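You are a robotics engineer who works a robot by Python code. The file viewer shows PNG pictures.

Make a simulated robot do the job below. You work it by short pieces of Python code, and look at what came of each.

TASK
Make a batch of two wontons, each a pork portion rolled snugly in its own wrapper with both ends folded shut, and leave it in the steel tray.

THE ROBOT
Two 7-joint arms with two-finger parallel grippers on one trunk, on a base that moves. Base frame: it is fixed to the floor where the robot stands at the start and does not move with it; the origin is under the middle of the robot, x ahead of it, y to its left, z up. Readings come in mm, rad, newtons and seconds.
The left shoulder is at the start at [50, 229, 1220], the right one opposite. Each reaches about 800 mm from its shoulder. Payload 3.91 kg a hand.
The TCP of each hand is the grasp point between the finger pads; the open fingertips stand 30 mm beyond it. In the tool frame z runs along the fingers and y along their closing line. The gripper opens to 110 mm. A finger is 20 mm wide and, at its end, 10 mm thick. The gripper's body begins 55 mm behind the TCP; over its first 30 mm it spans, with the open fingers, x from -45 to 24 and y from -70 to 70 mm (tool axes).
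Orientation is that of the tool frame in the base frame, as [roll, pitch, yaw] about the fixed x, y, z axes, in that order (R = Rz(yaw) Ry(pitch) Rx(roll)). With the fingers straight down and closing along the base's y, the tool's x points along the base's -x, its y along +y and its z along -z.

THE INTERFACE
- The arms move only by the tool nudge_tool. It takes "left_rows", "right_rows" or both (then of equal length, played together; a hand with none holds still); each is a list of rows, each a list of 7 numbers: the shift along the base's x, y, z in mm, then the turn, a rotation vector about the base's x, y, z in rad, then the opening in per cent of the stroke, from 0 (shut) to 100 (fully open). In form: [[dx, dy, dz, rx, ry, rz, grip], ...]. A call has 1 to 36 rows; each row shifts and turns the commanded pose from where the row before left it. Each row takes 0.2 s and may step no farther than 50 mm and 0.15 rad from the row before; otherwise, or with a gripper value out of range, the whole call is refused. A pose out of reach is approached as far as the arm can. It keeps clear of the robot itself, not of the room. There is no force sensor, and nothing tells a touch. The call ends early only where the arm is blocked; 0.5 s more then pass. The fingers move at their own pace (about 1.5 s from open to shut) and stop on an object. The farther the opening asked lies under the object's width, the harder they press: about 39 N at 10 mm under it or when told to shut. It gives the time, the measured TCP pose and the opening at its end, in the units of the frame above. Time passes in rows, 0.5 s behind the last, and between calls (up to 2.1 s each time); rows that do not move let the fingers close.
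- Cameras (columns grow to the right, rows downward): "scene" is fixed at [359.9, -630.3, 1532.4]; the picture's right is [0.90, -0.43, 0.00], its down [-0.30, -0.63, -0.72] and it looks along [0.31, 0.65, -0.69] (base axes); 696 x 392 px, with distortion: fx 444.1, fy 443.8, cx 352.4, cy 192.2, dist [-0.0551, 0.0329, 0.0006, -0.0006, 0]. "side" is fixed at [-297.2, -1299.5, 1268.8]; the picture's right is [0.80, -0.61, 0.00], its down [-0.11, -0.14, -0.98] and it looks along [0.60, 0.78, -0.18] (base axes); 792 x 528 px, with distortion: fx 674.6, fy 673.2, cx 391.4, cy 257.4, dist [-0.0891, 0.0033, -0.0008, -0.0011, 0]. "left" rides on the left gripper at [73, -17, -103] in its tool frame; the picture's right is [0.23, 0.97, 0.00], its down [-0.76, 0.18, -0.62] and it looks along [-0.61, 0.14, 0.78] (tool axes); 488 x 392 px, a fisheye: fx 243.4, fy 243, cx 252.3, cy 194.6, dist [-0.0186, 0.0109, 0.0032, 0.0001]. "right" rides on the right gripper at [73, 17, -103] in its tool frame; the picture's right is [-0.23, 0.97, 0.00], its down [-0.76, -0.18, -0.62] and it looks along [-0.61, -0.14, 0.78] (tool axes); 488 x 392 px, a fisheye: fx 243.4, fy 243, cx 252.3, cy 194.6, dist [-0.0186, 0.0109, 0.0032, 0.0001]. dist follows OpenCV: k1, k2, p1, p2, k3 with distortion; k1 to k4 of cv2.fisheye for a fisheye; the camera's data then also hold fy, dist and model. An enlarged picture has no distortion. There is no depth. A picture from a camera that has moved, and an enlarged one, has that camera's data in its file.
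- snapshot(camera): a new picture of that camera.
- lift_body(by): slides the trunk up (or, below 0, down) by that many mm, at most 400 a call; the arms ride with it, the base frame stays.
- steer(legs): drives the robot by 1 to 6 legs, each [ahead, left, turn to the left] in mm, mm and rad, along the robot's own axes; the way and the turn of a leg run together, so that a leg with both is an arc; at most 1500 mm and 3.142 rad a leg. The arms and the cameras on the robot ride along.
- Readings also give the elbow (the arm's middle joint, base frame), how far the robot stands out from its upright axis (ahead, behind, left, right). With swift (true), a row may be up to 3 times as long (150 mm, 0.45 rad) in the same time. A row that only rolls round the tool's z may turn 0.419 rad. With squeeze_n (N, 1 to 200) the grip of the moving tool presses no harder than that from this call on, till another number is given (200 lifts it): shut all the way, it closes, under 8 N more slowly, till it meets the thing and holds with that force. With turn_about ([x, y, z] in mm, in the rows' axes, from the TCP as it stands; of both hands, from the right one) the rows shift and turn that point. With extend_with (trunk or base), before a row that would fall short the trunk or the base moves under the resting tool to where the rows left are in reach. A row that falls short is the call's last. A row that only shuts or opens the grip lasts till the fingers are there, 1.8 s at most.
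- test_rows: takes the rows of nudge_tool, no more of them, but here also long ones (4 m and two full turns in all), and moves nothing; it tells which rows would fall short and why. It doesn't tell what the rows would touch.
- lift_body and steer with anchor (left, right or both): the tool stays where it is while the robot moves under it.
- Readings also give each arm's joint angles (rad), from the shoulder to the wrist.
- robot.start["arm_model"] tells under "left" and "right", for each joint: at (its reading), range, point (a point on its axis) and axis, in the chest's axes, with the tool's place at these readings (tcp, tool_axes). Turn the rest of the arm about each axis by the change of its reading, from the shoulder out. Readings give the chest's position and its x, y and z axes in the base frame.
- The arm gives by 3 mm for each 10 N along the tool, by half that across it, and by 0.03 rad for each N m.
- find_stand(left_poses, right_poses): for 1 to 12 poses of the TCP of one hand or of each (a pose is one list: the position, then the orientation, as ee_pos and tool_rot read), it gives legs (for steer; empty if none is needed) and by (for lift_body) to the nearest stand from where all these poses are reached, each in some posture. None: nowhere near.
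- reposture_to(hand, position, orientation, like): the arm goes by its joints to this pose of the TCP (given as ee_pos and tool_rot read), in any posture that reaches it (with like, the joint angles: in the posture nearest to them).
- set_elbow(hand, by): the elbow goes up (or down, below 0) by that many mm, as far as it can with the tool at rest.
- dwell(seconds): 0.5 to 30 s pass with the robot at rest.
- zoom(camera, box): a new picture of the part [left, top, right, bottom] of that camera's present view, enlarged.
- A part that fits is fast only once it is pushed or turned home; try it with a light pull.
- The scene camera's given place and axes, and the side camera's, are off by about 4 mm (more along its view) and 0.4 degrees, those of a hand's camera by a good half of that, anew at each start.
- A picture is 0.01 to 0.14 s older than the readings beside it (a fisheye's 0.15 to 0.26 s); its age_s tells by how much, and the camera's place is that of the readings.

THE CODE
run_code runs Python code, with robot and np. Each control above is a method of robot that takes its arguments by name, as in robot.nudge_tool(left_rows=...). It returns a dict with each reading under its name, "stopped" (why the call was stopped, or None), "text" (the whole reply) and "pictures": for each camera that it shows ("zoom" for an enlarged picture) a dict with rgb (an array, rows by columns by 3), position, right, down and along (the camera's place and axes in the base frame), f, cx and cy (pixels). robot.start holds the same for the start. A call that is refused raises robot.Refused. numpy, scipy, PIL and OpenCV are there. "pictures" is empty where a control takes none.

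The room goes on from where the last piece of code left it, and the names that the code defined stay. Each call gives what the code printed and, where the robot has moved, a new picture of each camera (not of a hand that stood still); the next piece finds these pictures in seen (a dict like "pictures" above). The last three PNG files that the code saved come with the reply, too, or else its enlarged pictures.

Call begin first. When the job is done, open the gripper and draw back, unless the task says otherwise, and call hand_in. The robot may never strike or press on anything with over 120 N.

Request:
begin()

```text
The code runs in /workdir/runs/start0.
t: 0.0
left_ee_pos: [544.5, 191.1, 1000.2]
left_tool_rot: [-3.141, -0.001, -3.141]
left_gripper_width: 110.1
left_joint angles: [1.0, 0.375, -0.675, 1.375, 0.852, -2.011, 0.585]
left_elbow: [303.5, 329.2, 1073.1]
right_ee_pos: [368.1, -195.6, 1185.0]
right_tool_rot: [-3.14, -0.001, -3.14]
right_gripper_width: 109.8
right_joint angles: [1.632, 0.834, -1.098, 2.032, -1.283, 2.011, -1.869]
right_elbow: [269.2, -448.5, 1240.4]
trunk travel left (down, up): [-440.0, 63.0]
robot x, y, heading: [-1.0, 2.0, 0.004]
stands out: [592.0, 295.0, 404.0, 515.0]
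chest position: [-0.2, -0.3, 1221.5]
chest axes: [[1.0, 0.0, 0.0], [0.0, 1.0, 0.0], [0.0, 0.0, 1.0]]
at 0 s; pictures: scene, right, left, side
```

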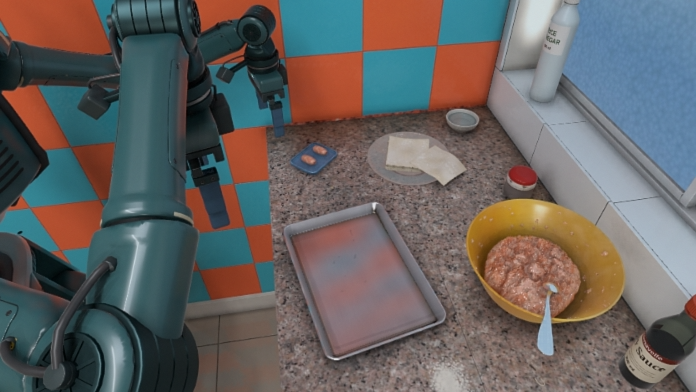

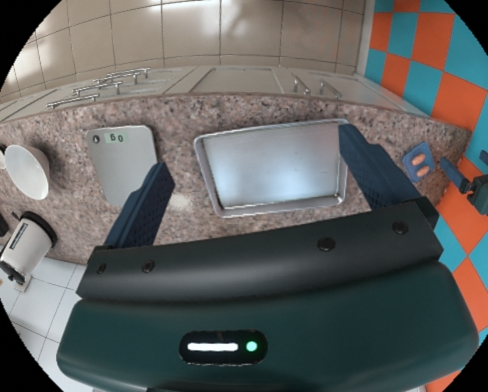

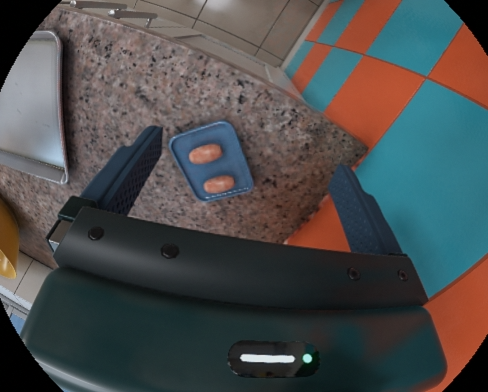

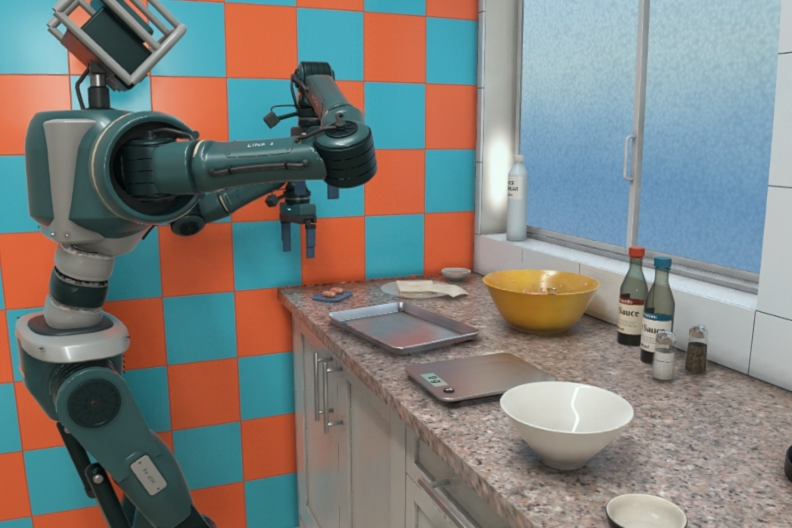

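```python
from PIL import Image
import cv2
def show(r,name):
    Image.fromarray(r['pictures']['zoom']['rgb']).save(name)
r=robot.zoom(camera='scene',box=[350,110,490,200]); show(r,'a.png')
print({k:v for k,v in r['pictures']['zoom'].items() if k!='rgb'}, r['pictures']['zoom']['rgb'].shape)
r=robot.zoom(camera='scene',box=[270,120,370,190]); show(r,'b.png')
r=robot.zoom(camera='side',box=[300,250,490,330]); show(r,'c.png')
print(robot.start.keys())
print(robot.start['arm_model'])
for c in robot.start['pictures']: print(c,{k:v for k,v in robot.start['pictures'][c].items() if k!='rgb'})
```

```text
{'position': array([ 359.9, -630.3, 1532.4]), 'right': array([ 0.9049, -0.4256,  0.    ]), 'down': array([-0.2954, -0.6281, -0.7199]), 'along': array([ 0.3064,  0.6514, -0.6941]), 'f': 1906.3, 'cx': 55.6, 'cy': 355.9, 'age_s': 0.093} (390, 696, 3)
dict_keys(['stopped', 'text', 't', 'left_ee_pos', 'left_tool_rot', 'left_gripper_width', 'left_joint angles', 'left_elbow', 'right_ee_pos', 'right_tool_rot', 'right_gripper_width', 'right_joint angles', 'right_elbow', 'trunk travel left (down, up)', 'robot x, y, heading', 'stands out', 'chest position', 'chest axes', 'pictures', 'arm_model'])
{'left': {'at': [0.99938, 0.37542, -0.67527, 1.37602, 0.85102, -2.0101, 0.58486], 'range': [[-1.15192, 2.96706], [-0.40143, 2.56563], [-2.56563, 2.56563], [0.03491, 2.51327], [-2.86234, 2.86234], [-2.00713, 2.00713], [-3.00197, 3.00197]], 'point': [[50.0, 164.6, 0.0], [50.0, 229.0, 0.0], [122.8, 263.1, -46.8], [304.9, 331.0, -145.3], [390.3, 292.5, -116.4], [544.3, 190.6, -29.7], [544.3, 190.6, -84.7]], 'axis': [[0.0, -1.0, 0.0], [0.5408, 0.0, 0.8411], [-0.7826, -0.3667, 0.5031], [-0.0973, -0.7262, -0.6806], [-0.7548, 0.4996, -0.4251], [-0.5519, -0.8339, 0.0001], [0.0002, -0.0001, 1.0]], 'slides':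 [False, False, False, False, False, False, False], 'tcp': [544.3, 190.6, -219.7], 'tool_axes': [[-1.0, -0.0001, 0.0002], [-0.0001, 1.0, 0.0001], [-0.0002, 0.0001, -1.0]]}, 'right': {'at': [1.63136, 0.83444, -1.09729, 2.03209, -1.28317, 2.00992, -1.86942], 'range': [[-1.15192, 2.96706], [-0.40143, 2.56563], [-2.56563, 2.56563], [0.03491, 2.51327], [-2.86234, 2.86234], [-2.00713, 2.00713], [-3.00197, 3.00197]], 'point': [[50.0, -164.6, 0.0], [50.0, -229.0, 0.0], [112.3, -297.9, 3.8], [270.4, -446.7, 22.5], [313.6, -371.7, 68.5], [367.9, -195.2, 155.2], [367.9, -195.2, 100.2]], 'axis': [[0.0, -1.0, 0.0], [0.0605, 0.0, -0.9982], [0.6703, -0.741, 0.0406], [-0.3911, -0.3063, 0.8679], [0.2664, 0.865, 0.4253], [-0.9557, 0.2943, 0.0], [0.0, 0.0001, -1.0]], 'slides': [False, False, False, False, False, False, False], 'tcp': [367.9, -195.2, -34.8], 'tool_axes': [[-1.0, 0.0, 0.0], [0.0, 1.0, 0.0001], [0.0, 0.0001, -1.0]]}}
scene {'position': array([ 359.9, -630.3, 1532.4]), 'right': array([ 0.9049, -0.4256,  0.    ]), 'down': array([-0.2954, -0.6281, -0.7199]), 'along': array([ 0.3064,  0.6514, -0.6941]), 'f': 444.1, 'cx': 352.4, 'cy': 192.2, 'fy': 443.8, 'dist': array([-0.0551,  0.0329,  0.0006, -0.0006,  0.    ]), 'model': 'radial', 'age_s': 0.093}
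right {'position': array([ 294.3, -179.3, 1286.6]), 'right': array([ 2.280e-01,  9.736e-01, -4.000e-04]), 'down': array([ 0.7624, -0.1783,  0.622 ]), 'along': array([ 0.6055, -0.1421, -0.783 ]), 'f': 243.4, 'cx': 252.3, 'cy': 194.6, 'fy': 243.0, 'dist': array([-0.0186,  0.0109,  0.0032,  0.0001]), 'model': 'fisheye', 'age_s': 0.248}
left {'position': array([ 470.2,  173.8, 1102. ]), 'right': array([-0.228 ,  0.9736,  0.0011]), 'down': array([0.7621, 0.1777, 0.6227]), 'along': array([ 0.606 ,  0.1428, -0.7825]), 'f': 243.4, 'cx': 252.3, 'cy': 194.6, 'fy': 243.0, 'dist': array([-0.0186,  0.0109,  0.0032,  0.0001]), 'model': 'fisheye', 'age_s': 0.174}
side {'position': array([ -297.2, -1299.5,  1268.8]), 'right': array([ 0.795 , -0.6066,  0.    ]), 'down': array([-0.1073, -0.1406, -0.9842]), 'along': array([ 0.597 ,  0.7825, -0.1769]), 'f': 674.6, 'cx': 391.4, 'cy': 257.4, 'fy': 673.2, 'dist': array([-0.0891,  0.0033, -0.0008, -0.0011,  0.    ]), 'model': 'radial', 'age_s': 0.054}
at 0 s; pictures: a.png, b.png, c.png
```

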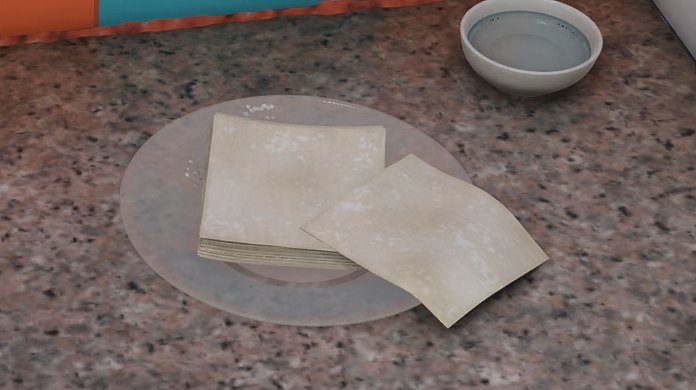

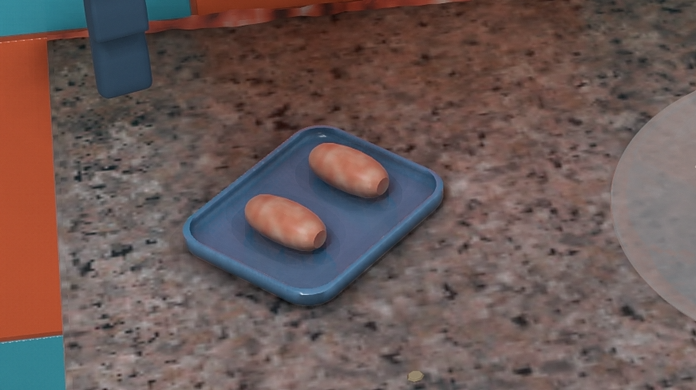

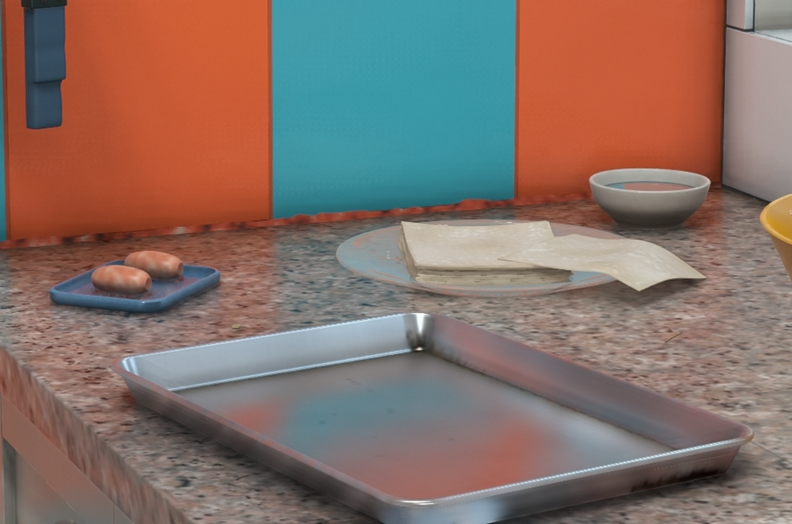

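```python
from scipy.spatial.transform import Rotation as Rot
np.set_printoptions(precision=3,suppress=True,linewidth=150)
def ray(p,u,v):
    f=p['f']; fy=p.get('fy',f)
    K=np.array([[f,0,p['cx']],[0,fy,p['cy']],[0,0,1.]])
    pt=np.array([[[u,v]]],float)
    m=p.get('model')
    if m=='fisheye': x,y=cv2.fisheye.undistortPoints(pt,K,np.array(p['dist'],float))[0,0]
    elif m=='radial': x,y=cv2.undistortPoints(pt,K,np.array(p['dist'],float))[0,0]
    else: x,y=(u-p['cx'])/f,(v-p['cy'])/fy
    d=x*np.array(p['right'])+y*np.array(p['down'])+np.array(p['along'])
    return np.array(p['position'],float),d/np.linalg.norm(d)
def onz(p,u,v,z):
    o,d=ray(p,u,v); return o+d*(z-o[2])/d[2]
def proj(p,X):
    X=np.atleast_2d(np.array(X,float))-p['position']
    c=np.stack([X@p['right'],X@p['down'],X@p['along']],1)
    f=p['f']; fy=p.get('fy',f)
    K=np.array([[f,0,p['cx']],[0,fy,p['cy']],[0,0,1.]])
    m=p.get('model')
    if m=='fisheye': return cv2.fisheye.projectPoints(c[None],np.zeros(3),np.zeros(3),K,np.array(p['dist'],float))[0][0]
    if m=='radial': return cv2.projectPoints(c,np.zeros(3),np.zeros(3),K,np.array(p['dist'],float))[0][:,0]
    return np.stack([f*c[:,0]/c[:,2]+p['cx'],fy*c[:,1]/c[:,2]+p['cy']],1)
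def tri(*obs):
    A=np.zeros((3,3));b=np.zeros(3);rs=[]
    for p,u,v in obs:
        o,d=ray(p,u,v); M=np.eye(3)-np.outer(d,d); A+=M; b+=M@o; rs.append((o,M))
    X=np.linalg.solve(A,b)
    return X,[round(float(np.linalg.norm(M@(X-o))),1) for o,M in rs]
Z={}
def zoom(cam,box,name):
    r=robot.zoom(camera=cam,box=[int(round(b)) for b in box]); p=r['pictures']['zoom']; Z[name]=p
    Image.fromarray(p['rgb']).save(name+'.png'); return p
def zat(cam,X,w,name,pic=None):
    p=pic or robot.start['pictures'][cam]
    H,W=p['rgb'].shape[:2]
    u,v=proj(p,X)[0]; h=w*H/W
    u=np.clip(u,w/2,W-w/2); v=np.clip(v,h/2,H-h/2)
    return zoom(cam,[u-w/2,v-h/2,u+w/2,v+h/2],name)
zoom('scene',[375,125,475,190],'a')
zoom('side',[380,265,480,315],'b')
zoom('left',[150,110,280,215],'c')
```

```text
at 0 s; pictures: a.png, b.png, c.png
```

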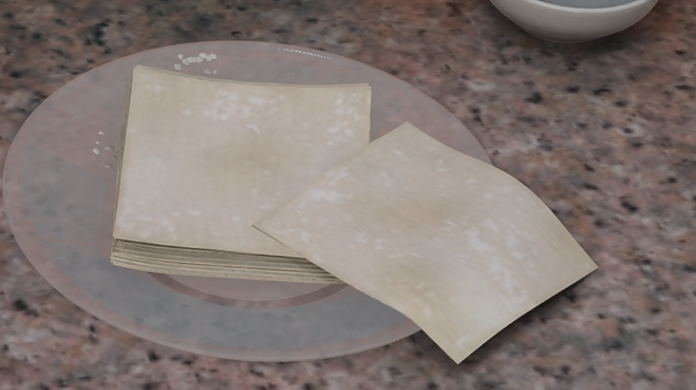

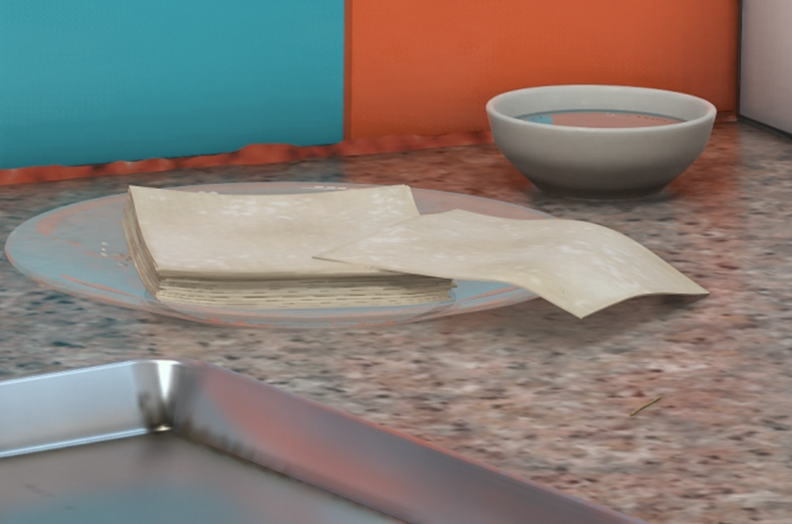

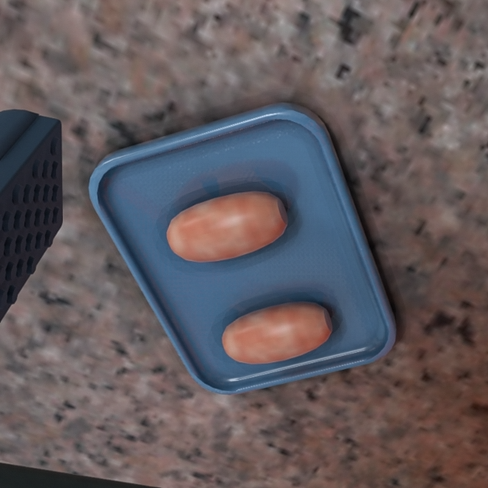

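```python
a,b,c=Z['a'],Z['b'],Z['c']
for n,(pa,pb) in dict(w1_left=((252,225),(313,258)),w1_near=((458,364),(581,318)),w1_right=((598,267),(710,293)),w1_far=((406,122),(457,209)),s_farleft=((135,66),(129,186)),s_farright=((370,84),(407,185)),s_nearleft=((114,237),(160,275)),s_nearleft_bot=((111,262),(158,300))).items():
    print(n,*tri((a,*pa),(b,*pb)))
S=robot.start['pictures']
print(tri((c,227,227),(S['scene'],308.5,160)),tri((c,277,332),(S['scene'],319.5,150)))
for uv in [(284,228),(378,203),(446,318),(331,360)]:
    print(onz(S['scene'],*uv,875))
print(tri((S['scene'],284,228),(S['side'],329,315)),tri((S['scene'],378,203),(S['side'],402,302)),tri((S['scene'],446,318),(S['side'],480,332)),tri((S['scene'],331,360),(S['side'],398,349)))
print(tri((S['scene'],267,127),(S['side'],279,288)))
```

```text
w1_left [809.805  24.916 872.588] [2.8, 2.8]
w1_near [842.85  -69.845 865.776] [2.6, 2.6]
w1_right [930.593 -38.173 855.606] [2.4, 2.4]
w1_far [899.142  54.505 872.259] [2.8, 2.8]
s_farleft [813.367 127.945 878.534] [3.6, 3.6]
s_farright [895.443  76.805 877.365] [2.8, 2.8]
s_nearleft [759.672  43.547 870.34 ] [2.6, 2.6]
s_nearleft_bot [755.449  38.391 863.388] [3.1, 3.1]
(array([613.477, 151.889, 854.205]), [1.7, 1.7]) (array([651.061, 174.411, 856.135]), [2.0, 2.0])
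[484.87  -47.997 875.   ]
[684.514 -65.327 875.   ]
[ 662.619 -351.116  875.   ]
[ 461.85  -336.312  875.   ]
(array([484.874, -43.96 , 871.464]), [1.0, 1.0]) (array([682.169, -63.12 , 875.48 ]), [3.3, 3.3]) (array([ 662.352, -347.745,  871.387]), [2.7, 2.7]) (array([ 460.489, -331.933,  870.059]), [3.0, 3.0])
(array([559.38 , 327.618, 854.595]), [4.8, 4.8])
at 0 s; pictures: none, as the robot has not moved
```

```python
def ortho(p,x0,x1,y0,y1,z,s,name=None,grid=50):
    # picture: up=+x, left=+y
    xs=np.arange(x1,x0,-1/s); ys=np.arange(y1,y0,-1/s)
    XX,YY=np.meshgrid(xs,ys,indexing='ij')
    P=np.stack([XX.ravel(),YY.ravel(),np.full(XX.size,z)],1)
    uv=proj(p,P).astype(np.float32).reshape(XX.shape+(2,))
    im=cv2.remap(p['rgb'],uv[...,0],uv[...,1],cv2.INTER_CUBIC)
    im=np.ascontiguousarray(im)
    if grid:
        ov=im.copy()
        for x in np.arange(np.ceil(x0/grid)*grid,x1,grid):
            r=int((x1-x)*s); cv2.line(ov,(0,r),(im.shape[1],r),(0,255,255),1)
        for y in np.arange(np.ceil(y0/grid)*grid,y1,grid):
            c=int((y1-y)*s); cv2.line(ov,(c,0),(c,im.shape[0]),(0,255,255),1)
        im=cv2.addWeighted(im,0.75,ov,0.25,0)
        for x in np.arange(np.ceil(x0/grid)*grid,x1,grid):
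            r=int((x1-x)*s); cv2.putText(im,str(int(x)),(2,r-2),0,0.4,(255,255,0),1)
        for y in np.arange(np.ceil(y0/grid)*grid,y1,grid):
            c=int((y1-y)*s); cv2.putText(im,str(int(y)),(c+2,12),0,0.4,(255,255,0),1)
    if name: Image.fromarray(im).save(name+'.png')
    return im
ortho(S['scene'],350,1200,-600,400,850,1.0,'a',100)
for uv in [(267,127),(272,250),(279,390),(486,107),(380,117)]: print(onz(S['scene'],*uv,850))
dn=[np.pi,0,np.pi]
print(robot.find_stand(left_poses=[[850,0,880]+dn,[620,150,880]+dn,[600,-150,880]+dn]))
print(robot.find_stand(left_poses=[[720,40,880]+dn],right_poses=[[720,0,880]+dn]))
```

```text
[563.495 328.407 850.   ]
[449.675 -70.352 850.   ]
[ 374.945 -335.625  850.   ]
[1144.336  161.646  850.   ]
[852.66  242.666 850.   ]
{'stopped': None, 'text': 'legs: [[150.0, 0.0, 0.0], [0.0, 0.0, -1.047]]\nby: -100.0', 'legs': [[150.0, 0.0, 0.0], [0.0, 0.0, -1.047]], 'by': -100.0, 'pictures': {}}
{'stopped': None, 'text': 'legs: [[150.0, 0.0, 0.0]]\nby: -100.0', 'legs': [[150.0, 0.0, 0.0]], 'by': -100.0, 'pictures': {}}
at 0 s; pictures: scene, side, a.png
```

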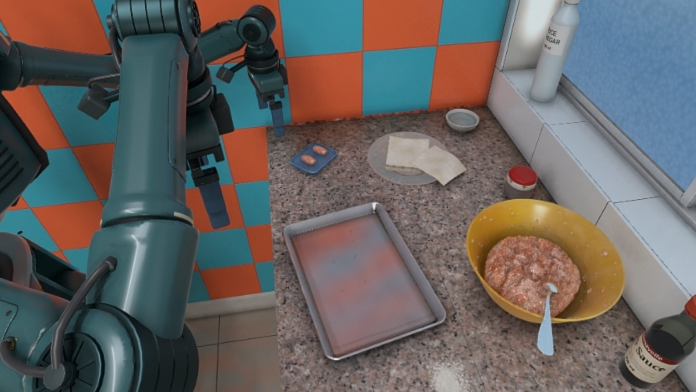

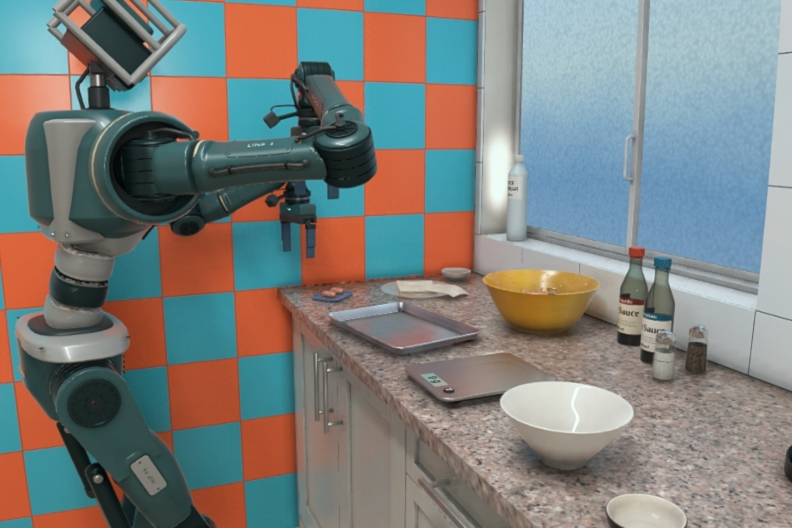

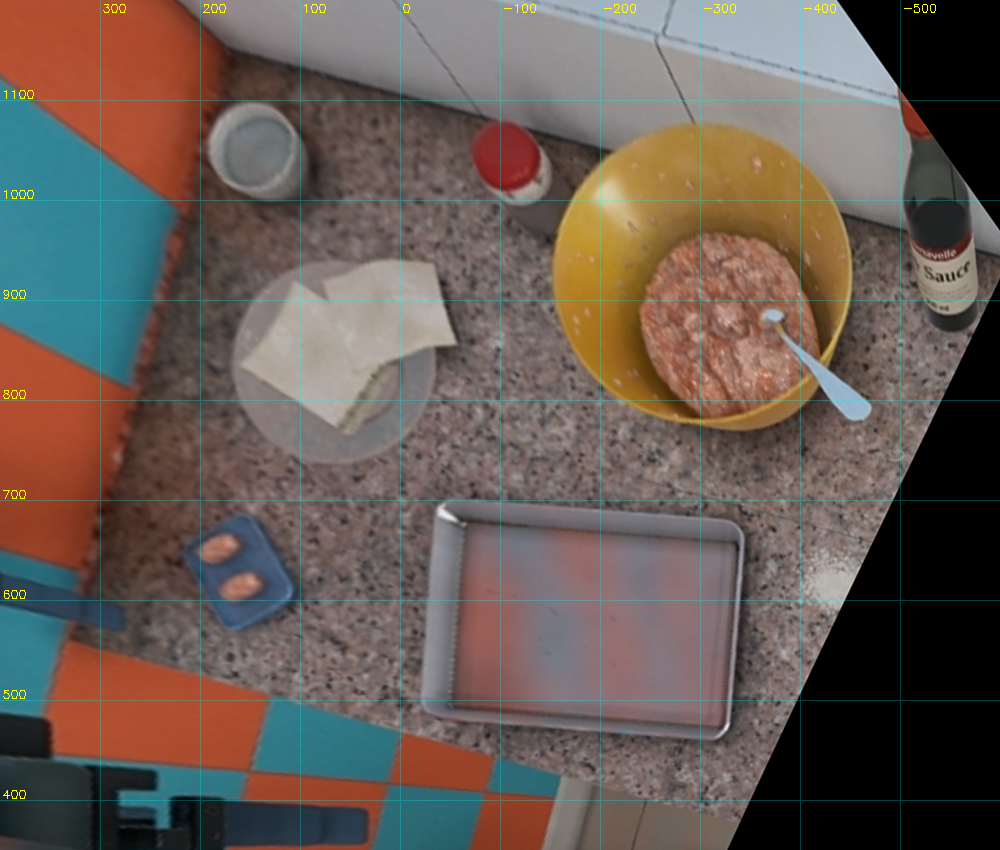

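```python
ST={'last':robot.start}
GR={'left':100.,'right':100.}
def upd(r):
    if 'left_ee_pos' in r or 'right_ee_pos' in r:
        d=dict(ST['last']); d.update(r); ST['last']=d
    if r.get('stopped'): print('STOPPED:',r['stopped'])
    return r
def pose(h):
    r=ST['last']; return np.array(r[h+'_ee_pos'],float),Rot.from_euler('xyz',r[h+'_tool_rot'])
CMD={h:pose(h) for h in ('left','right')}
def sync(h=None):
    for k in ([h] if h else ['left','right']): CMD[k]=pose(k)
def mkR(z,y):
    z=np.array(z,float); z/=np.linalg.norm(z); y=np.array(y,float); y=y-z*(y@z); y/=np.linalg.norm(y)
    return Rot.from_matrix(np.stack([np.cross(y,z),y,z],1))
DOWN=mkR([0,0,-1],[0,1,0])
def Rz(d): return Rot.from_euler('z',d,degrees=True)
def Ry(d): return Rot.from_euler('y',d,degrees=True)
def Rx(d): return Rot.from_euler('x',d,degrees=True)
def plan(h,wps,step=30,rstep=0.12,n=None):
    # wps: list of (pos,R,grip_mm or None)
    p,R=CMD[h]; g=GR[h]; rows=[]
    for w in wps:
        q=p if w[0] is None else np.array(w[0],float); Q=R if w[1] is None else w[1]
        g2=g if len(w)<3 or w[2] is None else w[2]/1.1
        rv=(Q*R.inv()).as_rotvec(); d=q-p
        k=n or max(1,int(np.ceil(np.linalg.norm(d)/step-1e-6)),int(np.ceil(np.linalg.norm(rv)/rstep-1e-6)))
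        for i in range(k): rows.append([*(d/k),*(rv/k),float(np.clip(g2,0,100))])
        p,R,g=q,Q,g2
    return [[float(x) for x in r] for r in rows],(p,R),g
def state(h):
    p,R=pose(h); e=p-CMD[h][0]; er=(R*CMD[h][1].inv()).as_rotvec()
    print(h,'pos',p,'err',e,'rerr',er,'w',ST['last'][h+'_gripper_width'],'q',np.round(ST['last'][h+'_joint angles'],2),'elb',ST['last'][h+'_elbow'])
def go(h,wps,step=30,rstep=0.12,quiet=False,**kw):
    rows,end,g=plan(h,wps,step,rstep)
    for i in range(0,len(rows),36):
        r=upd(robot.nudge_tool(**{h+'_rows':rows[i:i+36]},**kw))
        if r.get('stopped'):
            print(r['text']); sync(h); GR[h]=g; return False
    CMD[h]=end; GR[h]=g
    if not quiet: state(h)
    return True
def test(h,wps,step=30,rstep=0.12):
    rows,end,g=plan(h,wps,step,rstep)
    t=robot.test_rows(**{h+'_rows':rows[:36]})['text']; print(len(rows),t); return t
test('right',[([330,-250,1150],Ry(35)*DOWN)])
go('right',[([330,-250,1150],Ry(35)*DOWN)])
print(ST['last']['text'])
```

```text
6 every row is in reach
right pos [ 328.5 -250.7 1150.2] err [-1.5 -0.7  0.2] rerr [ 0.006 -0.002 -0.002] w 109.8 q [ 1.86  0.96 -1.66  1.85 -0.85  2.02 -2.1 ] elb [236.6, -474.6, 1275.5]
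t: 1.6
left_ee_pos: [544.5, 191.0, 1000.2]
left_tool_rot: [-3.141, -0.001, -3.141]
left_gripper_width: 110.1
left_joint angles: [1.0, 0.375, -0.675, 1.377, 0.852, -2.011, 0.585]
left_elbow: [303.5, 329.2, 1073.1]
right_ee_pos: [328.5, -250.7, 1150.2]
right_tool_rot: [3.134, -0.609, -3.139]
right_gripper_width: 109.8
right_joint angles: [1.862, 0.96, -1.658, 1.852, -0.846, 2.019, -2.101]
right_elbow: [236.6, -474.6, 1275.5]
right joints allow a turn about the tool's z of: [5.411, -0.873]
trunk travel left (down, up): [-440.0, 63.0]
robot x, y, heading: [-1.0, 2.0, 0.004]
stands out: [592.0, 295.0, 404.0, 536.0]
chest position: [0.2, 0.1, 1219.8]
chest axes: [[1.0, 0.0, -0.0001], [0.0, 1.0, 0.0001], [0.0001, -0.0001, 1.0]]
at 2 s; pictures: scene, right, side
```

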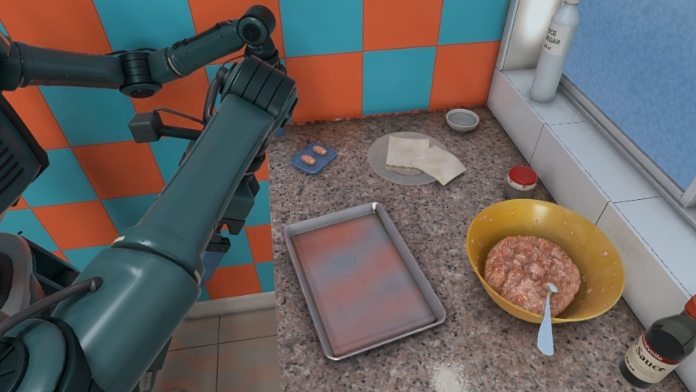

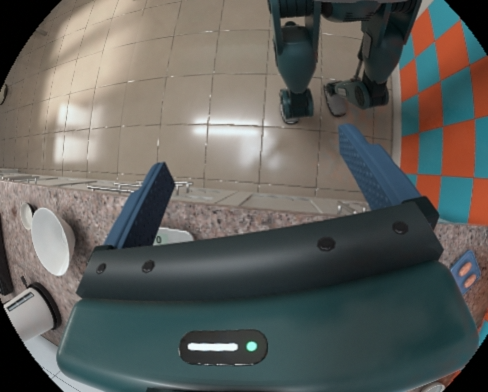

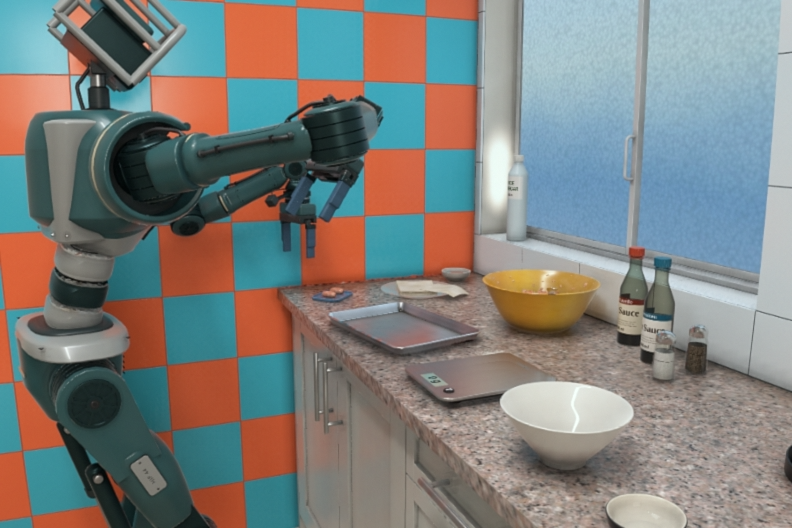

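```python
p=seen['right']
for uv in [(293,123),(338,116),(250,196),(300,198),(395,190),(400,130)]: print(uv,onz(p,*uv,0))
zoom('right',[240,0,440,160],'a')
zoom('side',[0,280,400,528],'b')
print(tri((p,297,92),(seen['side'],190,520)))
print(tri((S['right'],296,88),(seen['side'],316,357)))
```

```text
(293, 123) [  58.154 -124.603    0.   ]
(338, 116) [ 59.557 126.62    0.   ]
(250, 196) [ 398.022 -423.267    0.   ]
(300, 198) [ 455.748 -164.798    0.   ]
(395, 190) [511.195 383.074   0.   ]
(400, 130) [183.663 486.578   0.   ]
(array([  88.379, -143.359,  552.574]), [10.1, 10.1])
(array([ 413.558, -116.889,  808.396]), [8.3, 8.3])
at 2 s; pictures: a.png, b.png
```

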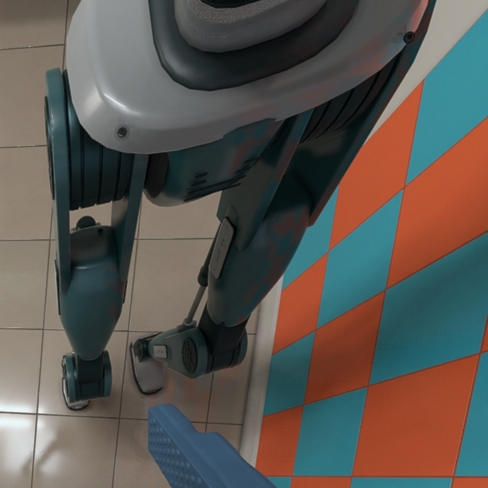

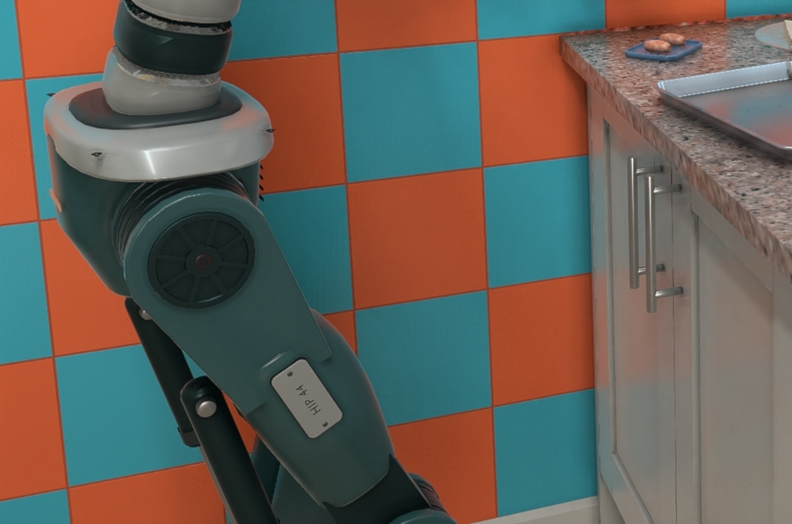

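```python
go('right',[([340,-250,1150],DOWN)])
r=upd(robot.steer(legs=[[0,0,-0.28],[190,0,0]])); print(r['text']); sync()
```

```text
right pos [ 338.5 -249.4 1150.4] err [-1.5  0.6  0.4] rerr [-0.001 -0.005  0.003] w 109.8 q [ 2.01  1.14 -1.62  2.2  -1.22  1.74 -2.06] elb [182.0, -500.8, 1282.9]
t: 5.9
left_ee_pos: [757.1, -18.4, 1000.4]
left_tool_rot: [-3.142, 0.001, 2.862]
left_gripper_width: 110.1
left_joint angles: [0.997, 0.375, -0.675, 1.375, 0.85, -2.007, 0.585]
left_elbow: [565.3, 180.5, 1071.4]
right_ee_pos: [440.4, -385.9, 1149.9]
right_tool_rot: [3.14, 0.004, 2.862]
right_gripper_width: 109.8
right_joint angles: [2.009, 1.136, -1.625, 2.196, -1.22, 1.737, -2.059]
right_elbow: [218.3, -585.8, 1283.6]
trunk travel left (down, up): [-441.0, 62.0]
robot x, y, heading: [181.5, -54.7, -0.281]
stands out: [592.0, 295.0, 404.0, 563.0]
chest position: [182.7, -52.6, 1220.6]
chest axes: [[0.9613, -0.2755, -0.0005], [0.2755, 0.9613, 0.0], [0.0005, -0.0001, 1.0]]
at 6 s; pictures: scene, right, left, side
```

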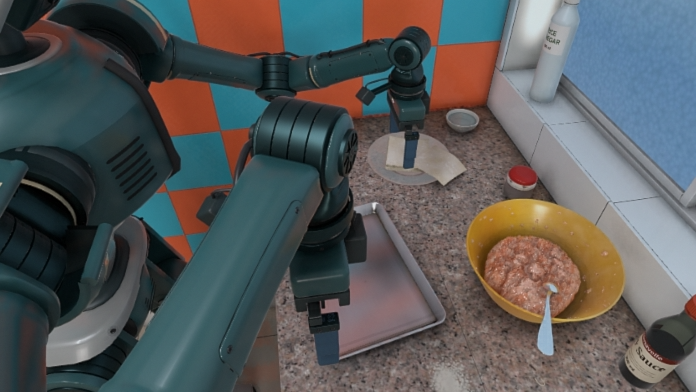

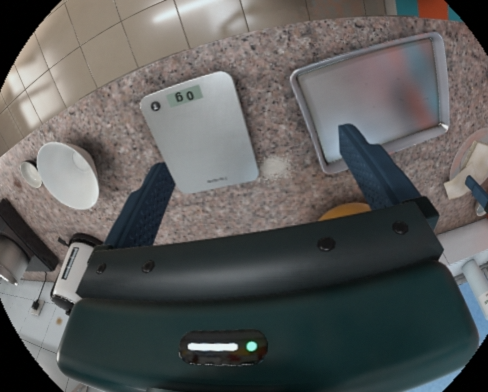

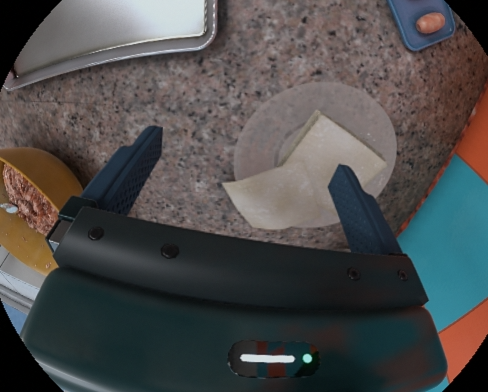

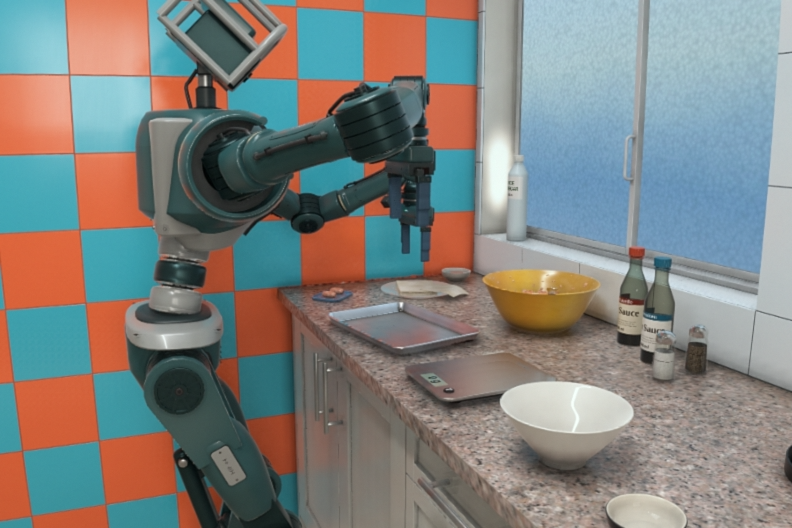

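```python
V=[seen['left']]
zoom('left',[210,80,400,240],'a')
HD=np.degrees(-0.281)
D0=Rz(HD)*DOWN
test('left',[([790,0,950],Rz(HD)*Ry(-10)*DOWN)])
test('left',[([860,-10,900],Rz(HD)*Ry(-20)*DOWN)])
test('left',[([890,-50,880],Rz(HD)*Ry(-45)*DOWN)])
```

```text
3 every row is in reach
5 every row is in reach
7 every row is in reach
at 6 s; pictures: scene, side, a.png
```

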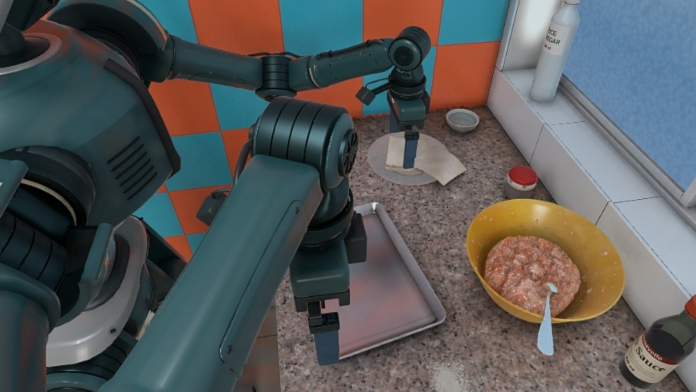

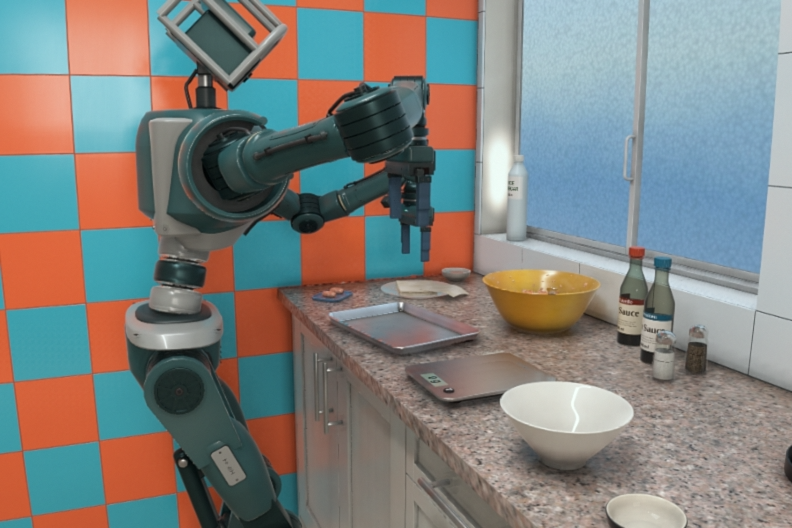

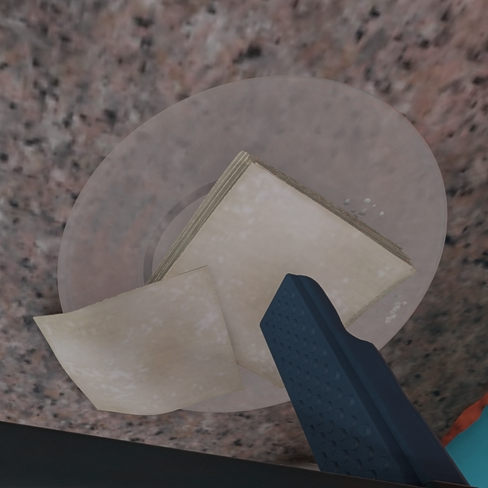

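```python
def snap(c): 
    return robot.snapshot(camera=c)['pictures'][c]
go('left',[([790,30,945],D0)])
V.append(snap('left')); zat('left',[810,55,872],200,'a',V[-1])
go('left',[([830,-30,930],Rz(HD)*Ry(-10)*DOWN)])
V.append(snap('left')); zat('left',[865,-10,868],220,'b',V[-1])
```

```text
left pos [790.2  30.  943.3] err [ 0.2  0.  -1.7] rerr [-0.001  0.001  0.001] w 110.1 q [ 0.99  0.5  -0.79  1.23  0.93 -1.79  0.46] elb [562.3, 217.0, 1082.0]
left pos [831.2 -30.9 929.8] err [ 1.2 -0.9 -0.2] rerr [-0.001 -0.001  0.001] w 110.1 q [ 1.04  0.35 -0.84  1.07  0.79 -1.58  0.46] elb [568.8, 168.3, 1082.0]
at 8 s; pictures: scene, left, side, a.png, b.png
```

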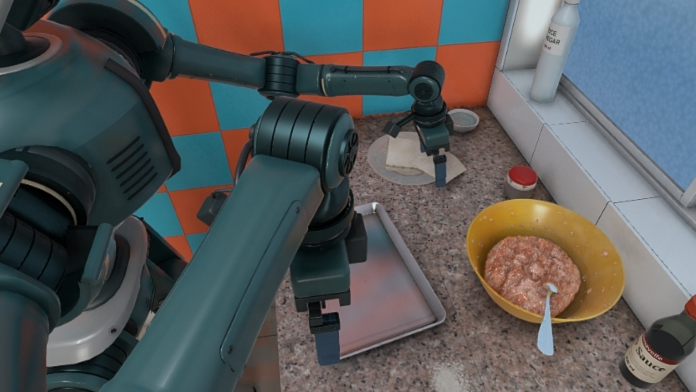

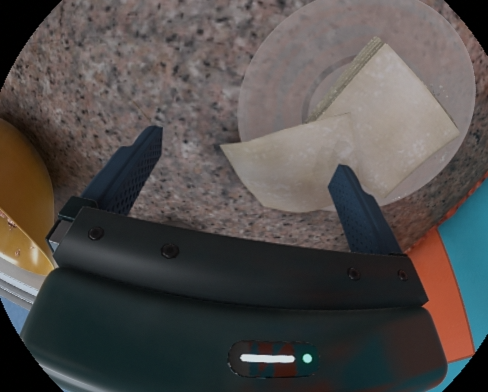

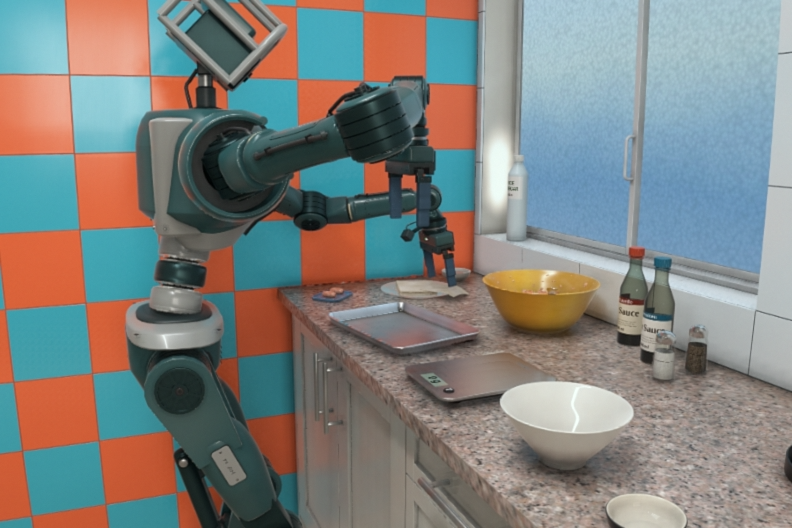

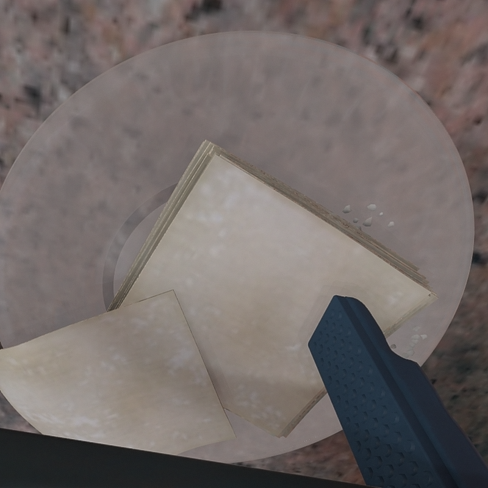

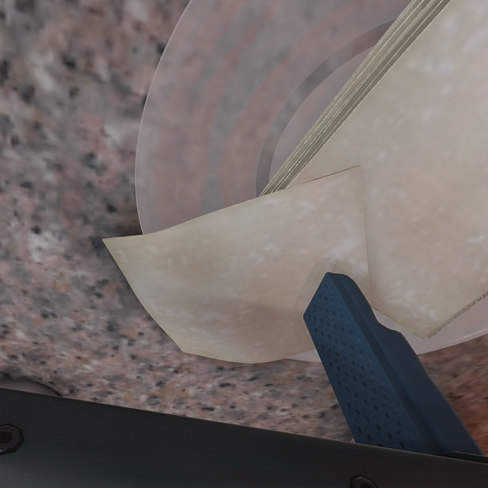

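```python
def snapp(h):
    r=robot.snapshot(camera=h); p=r['pictures'][h]; p=dict(p); p['tcp']=pose(h); p['h']=h; return p
CV={'left':[],'right':[]}
for pos,R in [([740,-20,940],D0),([700,20,910],D0),([700,20,930],Rz(HD-45)*DOWN),([700,30,930],Rz(HD-85)*DOWN),([720,30,930],Rz(HD)*Ry(-35)*Rz(-85)*DOWN),([720,30,930],Rz(HD)*Ry(-25)*Rz(-20)*DOWN),([700,20,930],Rz(HD+35)*DOWN),([720,0,960],Rz(HD)*Ry(10)*DOWN)]:
    t=test('left',[(pos,R)])
    if 'every row' not in t: continue
    go('left',[(pos,R)]); robot.dwell(seconds=0.5)
    print(ST['last']['stands out'])
    CV['left'].append(snapp('left'))
ims=[ortho(p,560,860,-130,170,850,1.0) for p in CV['left']]
while len(ims)<8: ims.append(ims[0]*0)
Image.fromarray(np.vstack([np.hstack(ims[:4]),np.hstack(ims[4:])])).save('a.png')
```

```text
4 every row is in reach
left pos [739.2 -19.5 939.3] err [-0.8  0.5 -0.7] rerr [ 0.    -0.005  0.002] w 110.1 q [ 0.92  0.45 -0.82  1.43  0.91 -1.84  0.66] elb [550.1, 204.4, 1061.3]
[574.0, 295.0, 425.0, 563.0]
3 every row is in reach
left pos [698.7  20.  908.6] err [-1.3  0.  -1.4] rerr [-0.002 -0.005  0.002] w 110.1 q [ 0.76  0.59 -0.79  1.65  0.92 -1.81  0.7 ] elb [524.7, 257.3, 1037.2]
[525.0, 295.0, 465.0, 563.0]
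7 every row is in reach
left pos [700.2  19.8 929.5] err [ 0.2 -0.2 -0.5] rerr [ 0.001  0.004 -0.002] w 110.1 q [ 0.87  0.64 -0.89  1.66  1.03 -1.8  -0.03] elb [536.9, 265.6, 1061.9]
[536.0, 295.0, 477.0, 563.0]
6 every row is in reach
left pos [700.4  29.1 930.3] err [ 0.4 -0.9  0.3] rerr [ 0.002 -0.001 -0.002] w 110.1 q [ 0.92  0.7  -0.97  1.67  1.09 -1.74 -0.71] elb [541.2, 279.0, 1076.8]
[547.0, 295.0, 491.0, 563.0]
6 every row is in reach
STOPPED: stopped in row 5 (left hand): the arm was blocked; the commanded pose is now the measured one
t: 17.6
left_ee_pos: [706.6, 6.6, 933.2]
left_tool_rot: [2.85, 0.029, 1.359]
left_gripper_width: 110.1
left_joint angles: [0.846, 0.749, -0.983, 1.859, 0.866, -1.56, -0.602]
left_elbow: [526.6, 290.4, 1071.1]
right_ee_pos: [439.4, -387.6, 1150.3]
right_tool_rot: [3.14, 0.005, 2.861]
right_gripper_width: 109.8
right_joint angles: [2.011, 1.134, -1.625, 2.194, -1.216, 1.738, -2.059]
right_elbow: [219.5, -587.4, 1282.8]
left joints allow a turn about the tool's z of: [2.618, -4.538]
trunk travel left (down, up): [-440.0, 63.0]
robot x, y, heading: [184.7, -55.0, -0.284]
stands out: [558.0, 295.0, 500.0, 563.0]
chest position: [182.3, -53.8, 1219.7]
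chest axes: [[0.9606, -0.278, 0.0004], [0.278, 0.9606, 0.0004], [-0.0005, -0.0003, 1.0]]
stopped in row 5 (left hand): the arm was blocked; the commanded pose is now the measured one
[558.0, 295.0, 500.0, 563.0]
10 every row is in reach
left pos [718.   28.7 929. ] err [-2.  -1.3 -1. ] rerr [0.    0.003 0.004] w 110.1 q [ 0.6   0.73 -0.72  1.93  0.65 -1.53  0.42] elb [493.5, 300.6, 1033.4]
[533.0, 295.0, 500.0, 563.0]
9 every row is in reach
left pos [699.1  17.1 929. ] err [-0.9 -2.9 -1. ] rerr [0.005 0.001 0.004] w 110.1 q [ 0.76  0.58 -0.74  1.67  0.92 -1.89  1.32] elb [528.1, 251.4, 1039.6]
[528.0, 295.0, 461.0, 563.0]
6 every row is in reach
left pos [719.5  -1.7 959.6] err [-0.5 -1.7 -0.4] rerr [0.    0.003 0.001] w 110.1 q [ 1.14  0.58 -1.12  1.41  1.3  -1.83  0.75] elb [576.4, 232.0, 1115.0]
[588.0, 295.0, 456.0, 563.0]
at 26 s; pictures: scene, left, side, a.png
```

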